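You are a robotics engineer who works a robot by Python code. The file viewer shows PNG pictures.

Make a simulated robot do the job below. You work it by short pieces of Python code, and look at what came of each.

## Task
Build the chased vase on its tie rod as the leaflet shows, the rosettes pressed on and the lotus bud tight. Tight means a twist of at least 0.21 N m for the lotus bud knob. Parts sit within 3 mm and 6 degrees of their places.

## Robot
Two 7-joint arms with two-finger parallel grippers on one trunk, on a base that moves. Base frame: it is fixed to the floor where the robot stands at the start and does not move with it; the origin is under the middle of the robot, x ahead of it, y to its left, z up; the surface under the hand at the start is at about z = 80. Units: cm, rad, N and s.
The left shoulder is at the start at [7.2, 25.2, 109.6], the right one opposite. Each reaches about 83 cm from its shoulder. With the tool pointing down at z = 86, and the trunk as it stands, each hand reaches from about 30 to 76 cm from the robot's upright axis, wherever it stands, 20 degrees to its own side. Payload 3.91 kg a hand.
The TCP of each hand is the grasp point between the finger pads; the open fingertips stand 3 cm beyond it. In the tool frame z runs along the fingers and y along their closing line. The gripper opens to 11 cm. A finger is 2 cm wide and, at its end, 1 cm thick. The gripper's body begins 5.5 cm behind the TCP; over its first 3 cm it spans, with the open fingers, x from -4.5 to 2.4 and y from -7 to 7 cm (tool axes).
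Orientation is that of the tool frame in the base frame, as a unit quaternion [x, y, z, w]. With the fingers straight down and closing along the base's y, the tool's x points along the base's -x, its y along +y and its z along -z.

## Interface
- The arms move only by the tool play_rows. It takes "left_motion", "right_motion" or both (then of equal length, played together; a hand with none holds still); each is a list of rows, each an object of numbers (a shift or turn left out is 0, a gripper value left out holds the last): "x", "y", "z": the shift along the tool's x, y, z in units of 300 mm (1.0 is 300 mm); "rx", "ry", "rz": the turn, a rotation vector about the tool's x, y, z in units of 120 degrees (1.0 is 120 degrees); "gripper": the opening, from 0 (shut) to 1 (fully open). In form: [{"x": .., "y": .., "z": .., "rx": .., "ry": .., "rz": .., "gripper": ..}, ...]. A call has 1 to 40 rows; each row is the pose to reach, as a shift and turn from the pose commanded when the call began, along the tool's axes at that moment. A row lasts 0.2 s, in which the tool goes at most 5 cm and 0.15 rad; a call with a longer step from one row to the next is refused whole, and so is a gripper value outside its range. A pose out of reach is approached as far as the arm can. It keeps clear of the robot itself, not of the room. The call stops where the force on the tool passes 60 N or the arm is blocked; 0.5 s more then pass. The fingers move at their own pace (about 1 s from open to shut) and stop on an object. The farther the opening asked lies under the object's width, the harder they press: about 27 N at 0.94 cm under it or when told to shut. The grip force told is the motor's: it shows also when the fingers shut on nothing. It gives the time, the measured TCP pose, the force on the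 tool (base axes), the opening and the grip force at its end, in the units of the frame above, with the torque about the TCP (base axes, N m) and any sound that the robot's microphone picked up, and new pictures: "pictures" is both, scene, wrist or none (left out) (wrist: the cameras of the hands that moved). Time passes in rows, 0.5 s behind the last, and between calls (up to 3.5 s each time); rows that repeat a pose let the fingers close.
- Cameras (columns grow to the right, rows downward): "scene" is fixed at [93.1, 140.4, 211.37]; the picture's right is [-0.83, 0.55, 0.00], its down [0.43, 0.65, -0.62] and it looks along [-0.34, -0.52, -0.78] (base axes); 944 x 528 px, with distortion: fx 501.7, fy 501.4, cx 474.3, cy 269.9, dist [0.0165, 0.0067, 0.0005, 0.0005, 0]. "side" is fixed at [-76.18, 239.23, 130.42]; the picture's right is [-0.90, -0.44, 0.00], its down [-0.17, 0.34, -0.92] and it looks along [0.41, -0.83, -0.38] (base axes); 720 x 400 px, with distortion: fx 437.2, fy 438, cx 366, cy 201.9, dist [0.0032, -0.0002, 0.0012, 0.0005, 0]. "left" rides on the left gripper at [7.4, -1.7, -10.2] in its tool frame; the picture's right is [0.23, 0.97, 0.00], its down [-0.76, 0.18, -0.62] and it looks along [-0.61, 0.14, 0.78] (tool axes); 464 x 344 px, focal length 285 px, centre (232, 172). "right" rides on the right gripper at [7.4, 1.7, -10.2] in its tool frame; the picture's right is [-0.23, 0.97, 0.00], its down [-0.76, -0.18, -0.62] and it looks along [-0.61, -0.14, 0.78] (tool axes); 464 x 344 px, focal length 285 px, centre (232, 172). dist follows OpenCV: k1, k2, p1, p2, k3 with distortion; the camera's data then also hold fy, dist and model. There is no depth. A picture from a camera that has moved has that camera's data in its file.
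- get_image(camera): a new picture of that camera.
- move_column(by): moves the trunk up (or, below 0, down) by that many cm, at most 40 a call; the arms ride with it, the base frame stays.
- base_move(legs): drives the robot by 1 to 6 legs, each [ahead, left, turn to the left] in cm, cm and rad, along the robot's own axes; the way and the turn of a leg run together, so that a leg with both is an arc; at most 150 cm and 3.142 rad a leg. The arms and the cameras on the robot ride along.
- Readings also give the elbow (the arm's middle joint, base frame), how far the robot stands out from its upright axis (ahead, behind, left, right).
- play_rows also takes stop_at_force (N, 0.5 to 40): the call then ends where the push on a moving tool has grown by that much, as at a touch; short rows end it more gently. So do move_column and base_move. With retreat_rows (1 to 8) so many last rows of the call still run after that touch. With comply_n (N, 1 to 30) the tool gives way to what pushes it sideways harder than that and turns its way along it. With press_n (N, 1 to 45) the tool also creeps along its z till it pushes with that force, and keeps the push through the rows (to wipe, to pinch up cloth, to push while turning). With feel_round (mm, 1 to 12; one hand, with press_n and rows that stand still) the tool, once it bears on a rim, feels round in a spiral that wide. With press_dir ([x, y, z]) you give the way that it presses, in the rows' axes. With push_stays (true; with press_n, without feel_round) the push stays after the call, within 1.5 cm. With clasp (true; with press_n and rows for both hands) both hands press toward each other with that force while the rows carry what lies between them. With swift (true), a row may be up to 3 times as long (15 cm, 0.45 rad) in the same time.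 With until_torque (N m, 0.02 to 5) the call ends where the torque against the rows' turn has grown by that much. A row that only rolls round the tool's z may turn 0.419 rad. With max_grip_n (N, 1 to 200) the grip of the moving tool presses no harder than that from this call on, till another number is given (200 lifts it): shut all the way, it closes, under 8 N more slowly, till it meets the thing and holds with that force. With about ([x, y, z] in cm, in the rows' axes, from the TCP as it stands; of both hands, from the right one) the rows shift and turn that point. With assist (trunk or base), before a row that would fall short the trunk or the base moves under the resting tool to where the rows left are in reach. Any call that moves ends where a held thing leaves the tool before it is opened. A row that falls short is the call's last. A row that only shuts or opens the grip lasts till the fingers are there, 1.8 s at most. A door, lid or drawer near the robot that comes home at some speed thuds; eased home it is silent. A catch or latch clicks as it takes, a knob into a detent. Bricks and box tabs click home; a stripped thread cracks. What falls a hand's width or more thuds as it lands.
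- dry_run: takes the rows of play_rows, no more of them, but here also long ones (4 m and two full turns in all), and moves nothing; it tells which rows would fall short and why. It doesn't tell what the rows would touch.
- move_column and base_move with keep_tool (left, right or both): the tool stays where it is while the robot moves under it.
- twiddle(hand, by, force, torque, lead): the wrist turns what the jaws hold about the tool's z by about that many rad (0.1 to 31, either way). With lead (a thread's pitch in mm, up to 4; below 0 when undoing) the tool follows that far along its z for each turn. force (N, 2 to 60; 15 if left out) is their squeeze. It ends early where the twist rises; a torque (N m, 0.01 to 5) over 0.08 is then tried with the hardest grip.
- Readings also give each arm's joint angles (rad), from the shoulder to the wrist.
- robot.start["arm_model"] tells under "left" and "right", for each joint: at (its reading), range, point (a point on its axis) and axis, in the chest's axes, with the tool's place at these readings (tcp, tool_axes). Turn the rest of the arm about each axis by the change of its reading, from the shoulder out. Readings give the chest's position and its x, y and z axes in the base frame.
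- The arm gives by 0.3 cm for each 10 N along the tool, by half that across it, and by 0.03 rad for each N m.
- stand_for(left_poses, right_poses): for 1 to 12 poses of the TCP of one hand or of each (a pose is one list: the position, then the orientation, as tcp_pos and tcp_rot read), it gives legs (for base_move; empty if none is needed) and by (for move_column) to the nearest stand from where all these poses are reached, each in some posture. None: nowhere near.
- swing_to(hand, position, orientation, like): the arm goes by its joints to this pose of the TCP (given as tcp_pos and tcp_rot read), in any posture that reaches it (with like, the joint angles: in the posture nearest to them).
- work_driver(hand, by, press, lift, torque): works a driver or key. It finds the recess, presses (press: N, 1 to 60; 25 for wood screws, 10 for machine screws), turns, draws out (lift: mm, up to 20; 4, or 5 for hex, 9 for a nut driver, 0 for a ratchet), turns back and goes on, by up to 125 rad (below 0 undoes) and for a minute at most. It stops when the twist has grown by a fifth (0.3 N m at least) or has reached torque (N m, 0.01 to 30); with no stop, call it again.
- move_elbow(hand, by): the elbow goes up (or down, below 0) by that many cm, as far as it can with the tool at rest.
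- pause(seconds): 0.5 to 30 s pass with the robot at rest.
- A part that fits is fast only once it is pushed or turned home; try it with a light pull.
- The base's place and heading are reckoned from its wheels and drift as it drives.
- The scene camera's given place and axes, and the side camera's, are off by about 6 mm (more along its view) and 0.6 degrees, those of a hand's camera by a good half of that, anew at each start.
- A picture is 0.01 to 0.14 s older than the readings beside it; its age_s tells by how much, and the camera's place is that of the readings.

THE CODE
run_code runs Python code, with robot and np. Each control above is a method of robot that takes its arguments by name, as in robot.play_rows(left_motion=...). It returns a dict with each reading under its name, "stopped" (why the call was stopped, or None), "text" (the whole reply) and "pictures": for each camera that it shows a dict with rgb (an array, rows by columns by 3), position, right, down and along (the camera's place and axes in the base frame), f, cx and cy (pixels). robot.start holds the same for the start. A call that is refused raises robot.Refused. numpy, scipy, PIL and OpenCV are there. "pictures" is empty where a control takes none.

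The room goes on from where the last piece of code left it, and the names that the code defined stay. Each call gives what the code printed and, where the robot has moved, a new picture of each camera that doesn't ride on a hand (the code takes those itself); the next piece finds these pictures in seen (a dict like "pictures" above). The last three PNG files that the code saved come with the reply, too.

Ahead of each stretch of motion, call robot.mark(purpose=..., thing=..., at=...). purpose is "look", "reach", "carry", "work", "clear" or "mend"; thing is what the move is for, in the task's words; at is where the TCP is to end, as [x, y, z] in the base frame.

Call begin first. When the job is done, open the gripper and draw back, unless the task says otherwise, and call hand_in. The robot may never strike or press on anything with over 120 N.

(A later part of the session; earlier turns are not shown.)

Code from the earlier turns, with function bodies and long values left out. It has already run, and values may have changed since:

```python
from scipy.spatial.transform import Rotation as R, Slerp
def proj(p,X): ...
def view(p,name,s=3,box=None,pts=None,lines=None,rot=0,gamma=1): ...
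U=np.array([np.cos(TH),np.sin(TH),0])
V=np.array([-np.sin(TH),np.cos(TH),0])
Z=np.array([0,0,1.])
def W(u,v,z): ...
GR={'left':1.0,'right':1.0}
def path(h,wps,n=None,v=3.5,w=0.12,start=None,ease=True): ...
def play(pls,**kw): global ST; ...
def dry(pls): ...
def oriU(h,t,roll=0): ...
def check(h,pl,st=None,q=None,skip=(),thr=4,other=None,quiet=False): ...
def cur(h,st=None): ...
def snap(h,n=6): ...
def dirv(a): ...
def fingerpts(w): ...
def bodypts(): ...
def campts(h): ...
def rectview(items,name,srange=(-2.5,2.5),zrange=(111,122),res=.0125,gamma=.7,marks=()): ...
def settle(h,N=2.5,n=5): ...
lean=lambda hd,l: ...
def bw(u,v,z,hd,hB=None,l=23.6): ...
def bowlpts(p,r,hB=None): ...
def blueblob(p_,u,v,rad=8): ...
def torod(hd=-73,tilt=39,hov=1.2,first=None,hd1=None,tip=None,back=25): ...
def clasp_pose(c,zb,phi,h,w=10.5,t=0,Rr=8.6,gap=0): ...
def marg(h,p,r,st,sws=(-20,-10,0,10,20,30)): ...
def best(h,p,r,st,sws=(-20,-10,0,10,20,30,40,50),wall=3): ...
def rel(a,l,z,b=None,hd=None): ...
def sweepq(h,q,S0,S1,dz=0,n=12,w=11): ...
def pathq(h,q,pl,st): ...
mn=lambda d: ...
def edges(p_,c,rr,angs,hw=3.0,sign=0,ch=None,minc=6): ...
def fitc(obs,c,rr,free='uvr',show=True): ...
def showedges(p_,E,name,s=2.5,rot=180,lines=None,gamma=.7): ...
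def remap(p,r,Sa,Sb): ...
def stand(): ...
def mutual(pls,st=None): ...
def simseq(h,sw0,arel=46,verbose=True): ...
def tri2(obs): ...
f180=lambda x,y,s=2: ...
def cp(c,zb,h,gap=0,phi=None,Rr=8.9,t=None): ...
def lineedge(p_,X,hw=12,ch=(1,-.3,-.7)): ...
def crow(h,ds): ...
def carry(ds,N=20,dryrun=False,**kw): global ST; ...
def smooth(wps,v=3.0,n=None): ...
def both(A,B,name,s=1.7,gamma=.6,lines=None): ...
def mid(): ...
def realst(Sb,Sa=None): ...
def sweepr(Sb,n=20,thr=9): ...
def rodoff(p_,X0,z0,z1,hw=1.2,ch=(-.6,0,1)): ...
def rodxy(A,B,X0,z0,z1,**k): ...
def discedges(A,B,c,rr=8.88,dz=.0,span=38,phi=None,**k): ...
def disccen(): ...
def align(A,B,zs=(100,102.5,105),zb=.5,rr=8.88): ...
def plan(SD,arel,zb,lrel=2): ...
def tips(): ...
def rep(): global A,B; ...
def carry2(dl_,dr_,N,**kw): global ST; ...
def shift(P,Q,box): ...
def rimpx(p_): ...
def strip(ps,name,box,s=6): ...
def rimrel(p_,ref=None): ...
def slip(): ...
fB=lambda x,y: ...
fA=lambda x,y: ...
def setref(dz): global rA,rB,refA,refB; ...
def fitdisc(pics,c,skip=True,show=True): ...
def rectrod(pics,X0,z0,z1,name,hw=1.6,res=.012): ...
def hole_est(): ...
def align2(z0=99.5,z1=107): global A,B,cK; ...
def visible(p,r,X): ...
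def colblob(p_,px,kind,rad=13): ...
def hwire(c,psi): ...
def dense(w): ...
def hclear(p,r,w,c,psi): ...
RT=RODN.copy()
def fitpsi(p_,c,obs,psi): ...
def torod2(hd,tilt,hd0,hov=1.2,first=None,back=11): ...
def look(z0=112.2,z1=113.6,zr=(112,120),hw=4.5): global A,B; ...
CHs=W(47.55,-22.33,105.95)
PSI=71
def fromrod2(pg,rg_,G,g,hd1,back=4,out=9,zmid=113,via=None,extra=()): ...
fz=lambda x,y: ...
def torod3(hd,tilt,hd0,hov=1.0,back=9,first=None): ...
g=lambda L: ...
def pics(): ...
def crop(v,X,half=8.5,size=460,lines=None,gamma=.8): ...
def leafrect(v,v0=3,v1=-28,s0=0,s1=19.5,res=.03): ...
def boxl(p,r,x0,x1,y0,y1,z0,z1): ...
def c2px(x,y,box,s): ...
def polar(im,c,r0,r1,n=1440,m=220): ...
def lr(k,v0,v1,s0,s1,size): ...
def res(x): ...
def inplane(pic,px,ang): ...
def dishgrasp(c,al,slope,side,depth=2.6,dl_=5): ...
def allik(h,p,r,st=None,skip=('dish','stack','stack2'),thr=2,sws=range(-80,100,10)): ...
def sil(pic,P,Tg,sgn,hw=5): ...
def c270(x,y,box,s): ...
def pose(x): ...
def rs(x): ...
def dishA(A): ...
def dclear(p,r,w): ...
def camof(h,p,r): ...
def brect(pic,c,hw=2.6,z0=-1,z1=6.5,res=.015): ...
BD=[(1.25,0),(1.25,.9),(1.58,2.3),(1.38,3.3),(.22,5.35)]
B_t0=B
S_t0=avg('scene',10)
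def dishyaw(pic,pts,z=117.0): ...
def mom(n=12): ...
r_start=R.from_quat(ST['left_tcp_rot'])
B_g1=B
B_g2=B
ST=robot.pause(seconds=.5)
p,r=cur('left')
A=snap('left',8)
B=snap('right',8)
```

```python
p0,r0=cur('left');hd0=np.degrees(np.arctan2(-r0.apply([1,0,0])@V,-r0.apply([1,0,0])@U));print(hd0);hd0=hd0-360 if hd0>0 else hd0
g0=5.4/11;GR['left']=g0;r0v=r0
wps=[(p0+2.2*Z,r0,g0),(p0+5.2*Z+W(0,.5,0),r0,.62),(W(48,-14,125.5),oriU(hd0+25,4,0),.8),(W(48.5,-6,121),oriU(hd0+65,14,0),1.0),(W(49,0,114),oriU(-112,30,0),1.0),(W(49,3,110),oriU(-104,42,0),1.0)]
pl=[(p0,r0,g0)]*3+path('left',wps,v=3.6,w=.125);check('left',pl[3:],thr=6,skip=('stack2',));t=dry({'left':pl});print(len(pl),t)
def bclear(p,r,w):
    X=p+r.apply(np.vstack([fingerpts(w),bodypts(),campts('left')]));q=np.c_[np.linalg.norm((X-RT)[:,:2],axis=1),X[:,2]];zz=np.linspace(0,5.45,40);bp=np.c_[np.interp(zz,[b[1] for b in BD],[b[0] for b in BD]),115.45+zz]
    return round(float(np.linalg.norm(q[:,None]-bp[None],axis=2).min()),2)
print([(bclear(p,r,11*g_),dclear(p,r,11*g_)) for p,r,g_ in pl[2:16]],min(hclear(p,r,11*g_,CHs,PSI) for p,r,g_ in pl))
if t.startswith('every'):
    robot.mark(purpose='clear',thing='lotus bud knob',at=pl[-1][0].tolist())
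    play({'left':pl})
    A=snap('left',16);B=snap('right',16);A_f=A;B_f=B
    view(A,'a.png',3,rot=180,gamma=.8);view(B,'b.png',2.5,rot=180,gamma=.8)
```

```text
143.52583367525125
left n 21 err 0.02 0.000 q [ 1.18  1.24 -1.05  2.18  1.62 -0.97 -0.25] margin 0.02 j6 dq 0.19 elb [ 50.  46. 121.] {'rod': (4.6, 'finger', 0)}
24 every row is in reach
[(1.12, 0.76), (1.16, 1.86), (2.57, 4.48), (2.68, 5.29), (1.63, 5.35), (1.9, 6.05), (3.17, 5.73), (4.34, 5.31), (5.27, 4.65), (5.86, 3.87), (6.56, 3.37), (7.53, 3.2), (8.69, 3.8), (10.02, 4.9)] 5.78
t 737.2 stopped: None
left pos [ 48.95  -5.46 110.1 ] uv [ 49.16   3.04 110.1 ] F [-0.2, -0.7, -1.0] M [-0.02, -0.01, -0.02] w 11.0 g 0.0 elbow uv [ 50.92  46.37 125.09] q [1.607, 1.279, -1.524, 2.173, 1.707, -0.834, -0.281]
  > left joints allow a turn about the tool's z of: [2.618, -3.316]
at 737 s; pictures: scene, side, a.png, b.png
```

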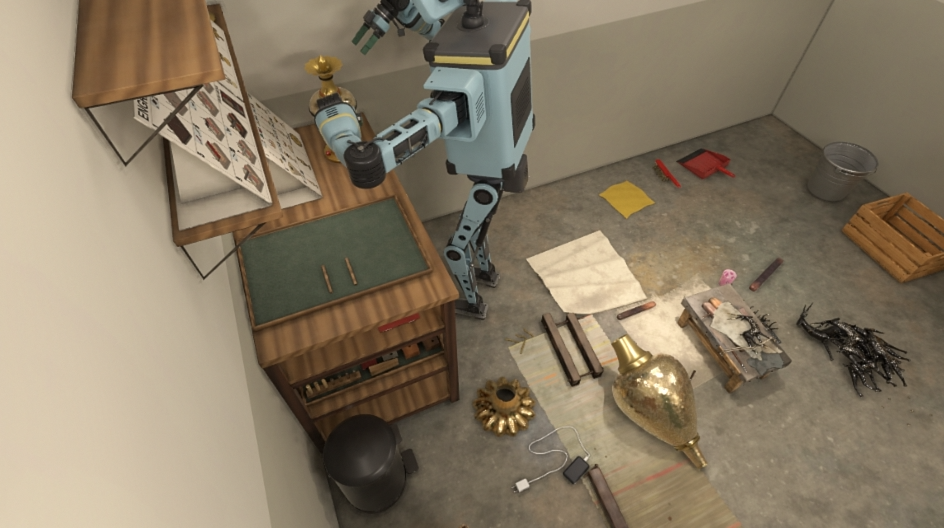

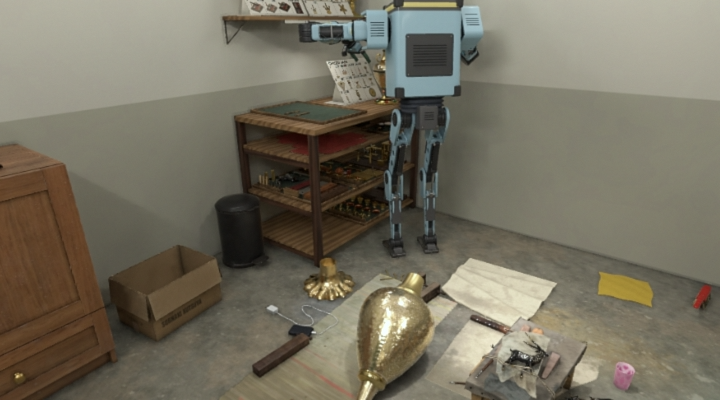

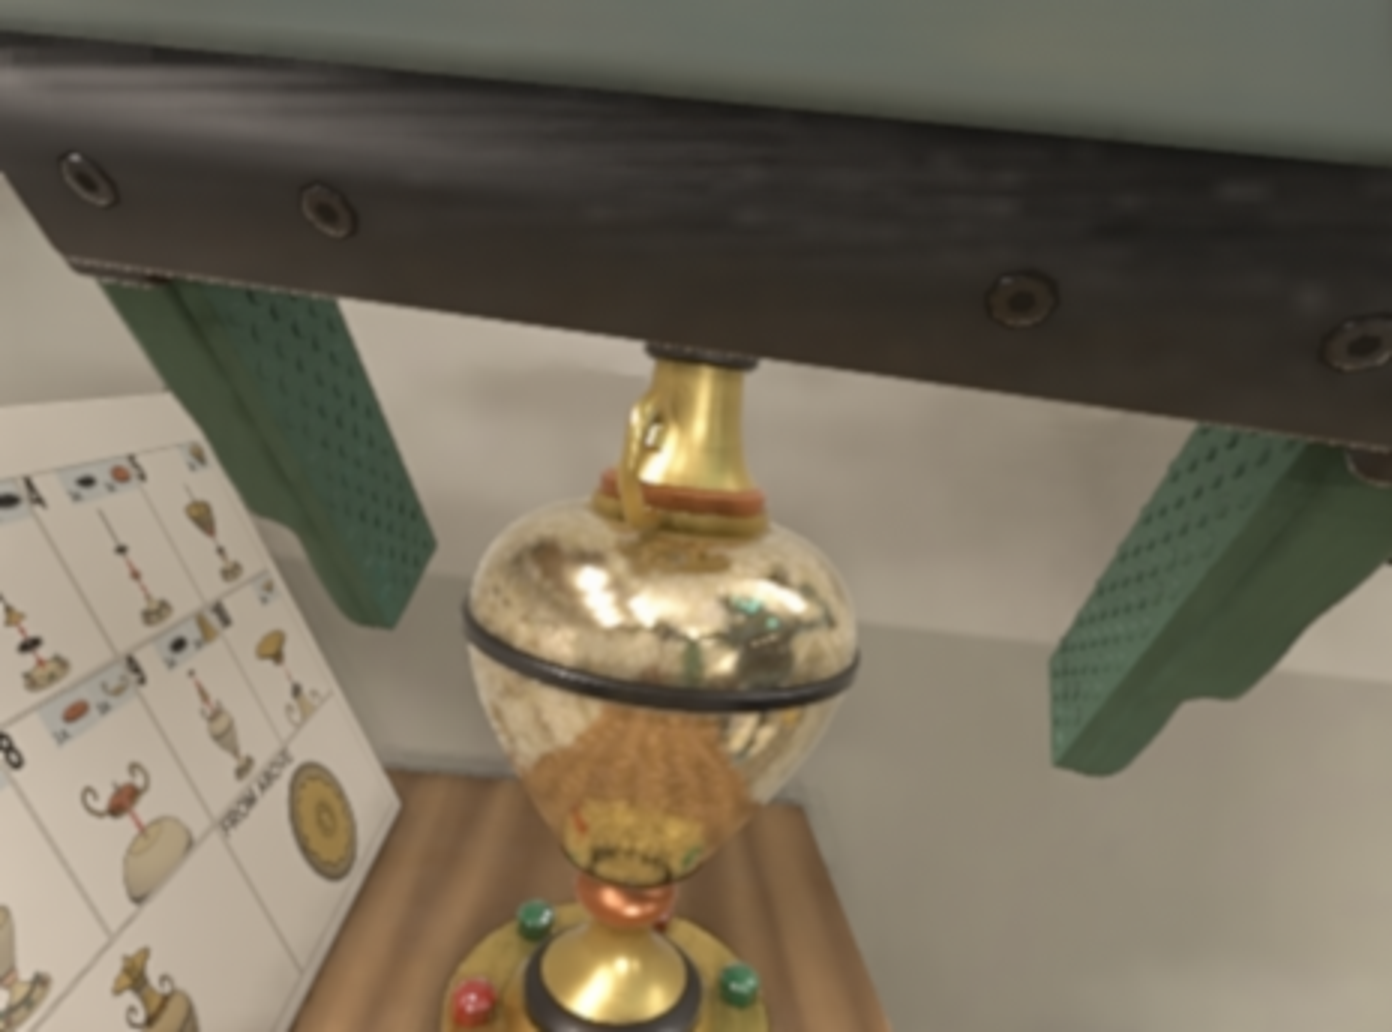

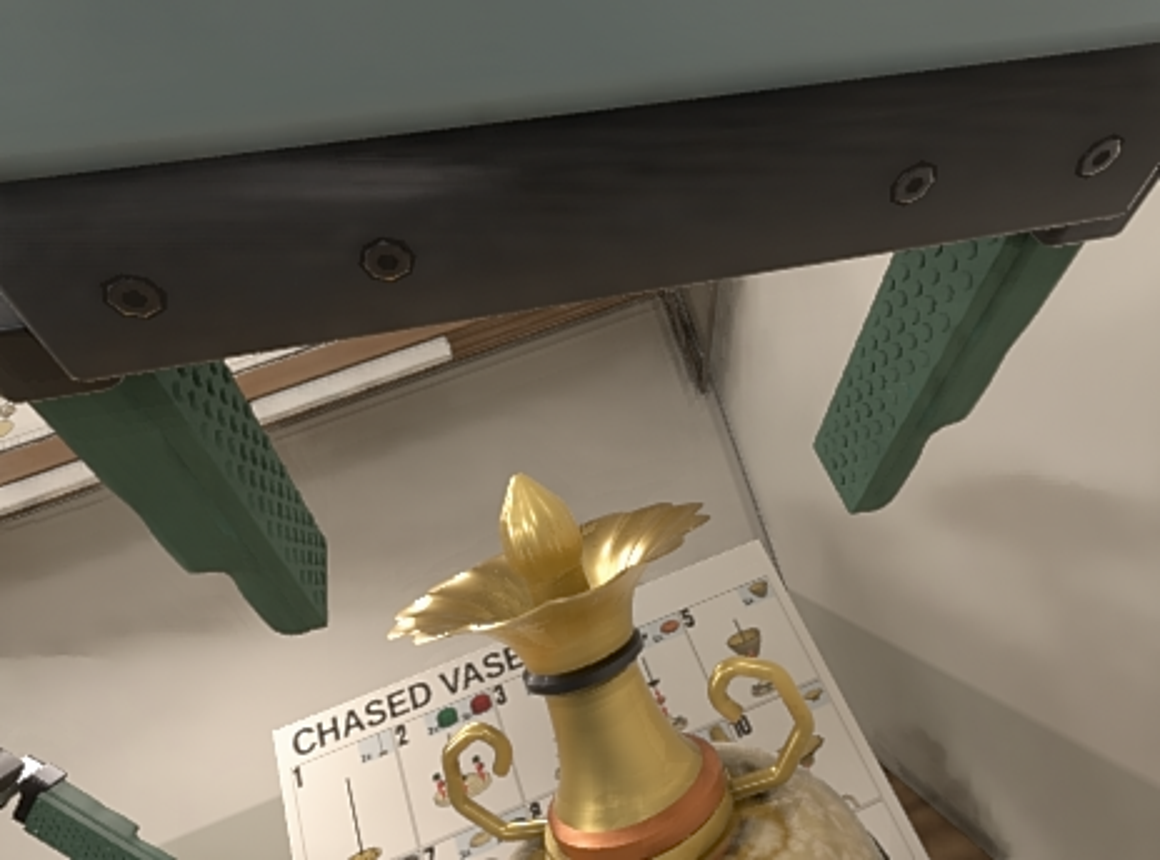

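```python
RS=np.array([W(47.67,-22.2,81.92)+6.72*dirv(71.5+60*k) for k in range(6)])
view(A_f,'a.png',8,box=(195,0,330,70),rot=180,gamma=.8,pts=RS)
c=proj(S_t0,W(47.7,-22.2,82))[0];view(S_t0,'b.png',14,box=(c[0]-32,c[1]-25,c[0]+32,c[1]+25),gamma=.8)
rectview([A_f,B_f],'c.png',srange=(-10,10),zrange=(97,122),res=10/360)
```

```text
at 737 s; pictures: a.png, b.png, c.png
```

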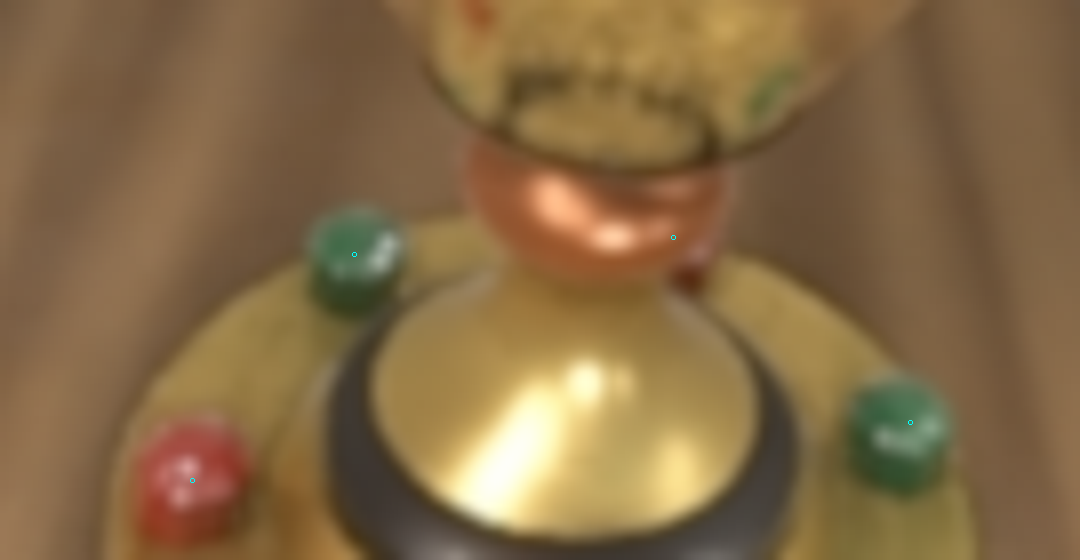

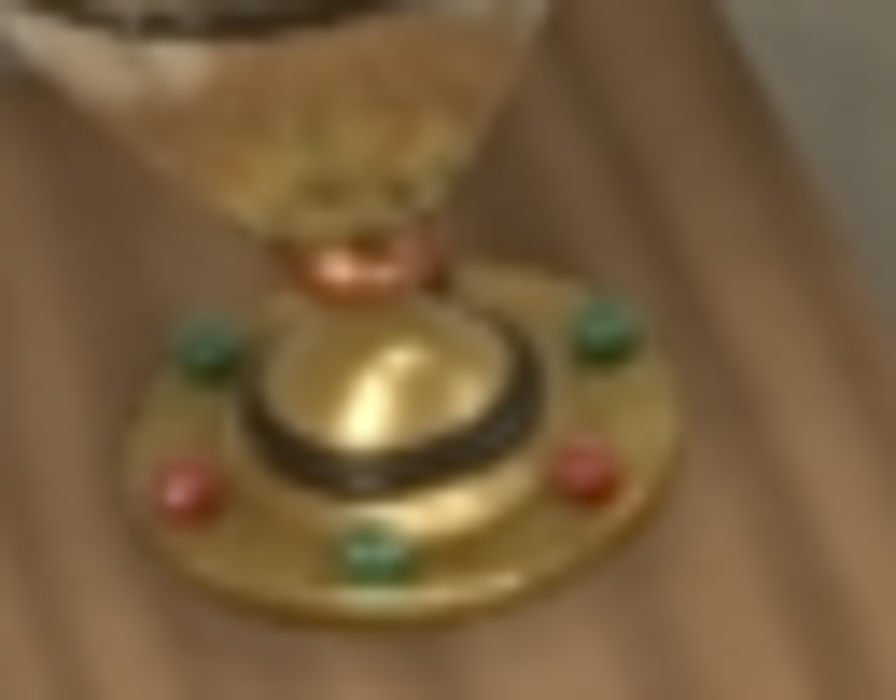

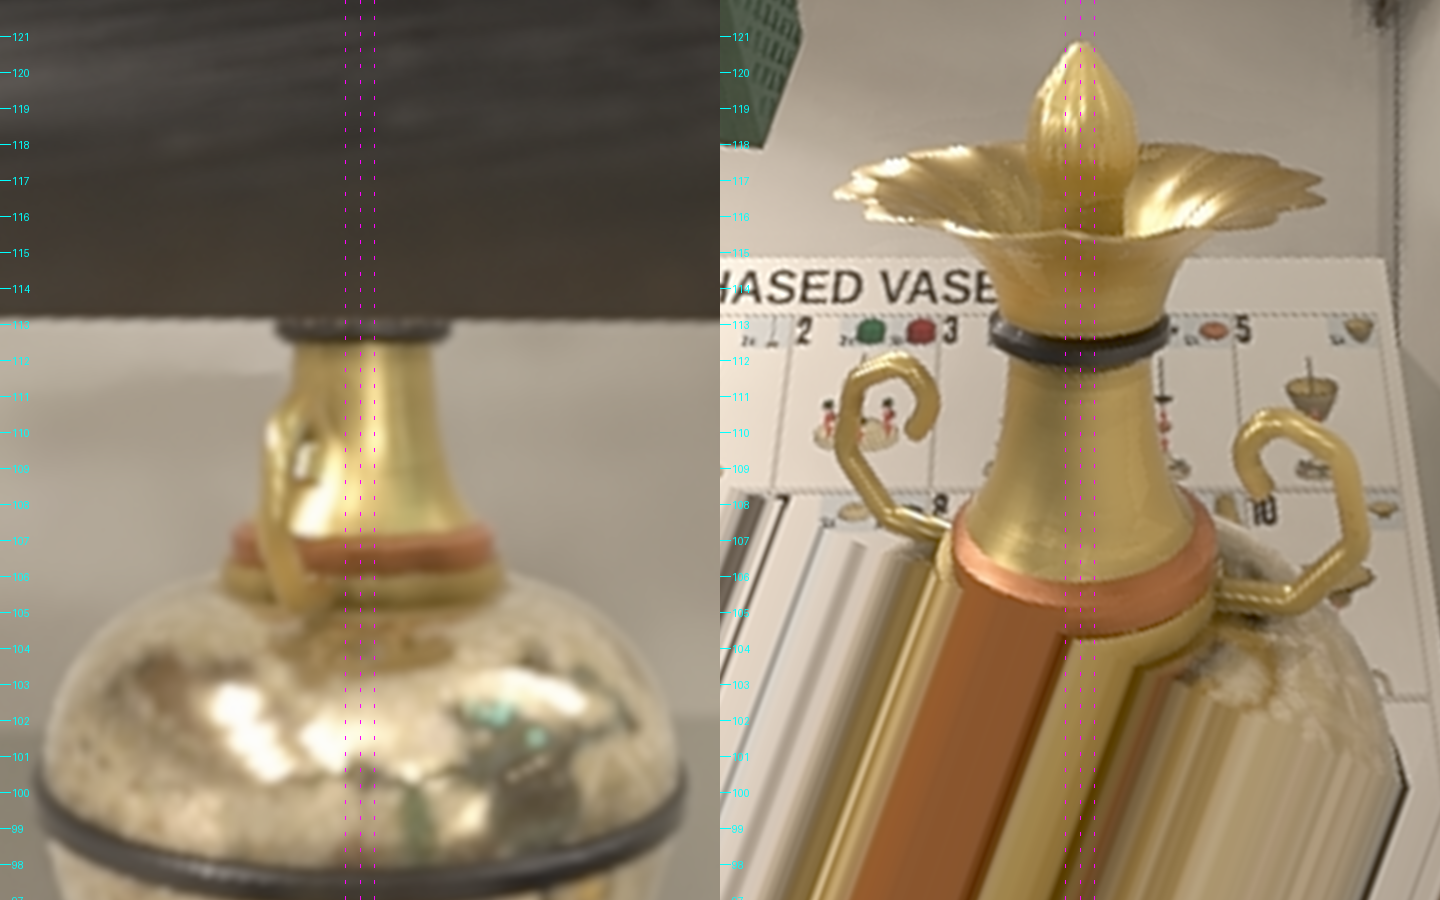

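Request:
hand_in()

```text
Handed in.
```

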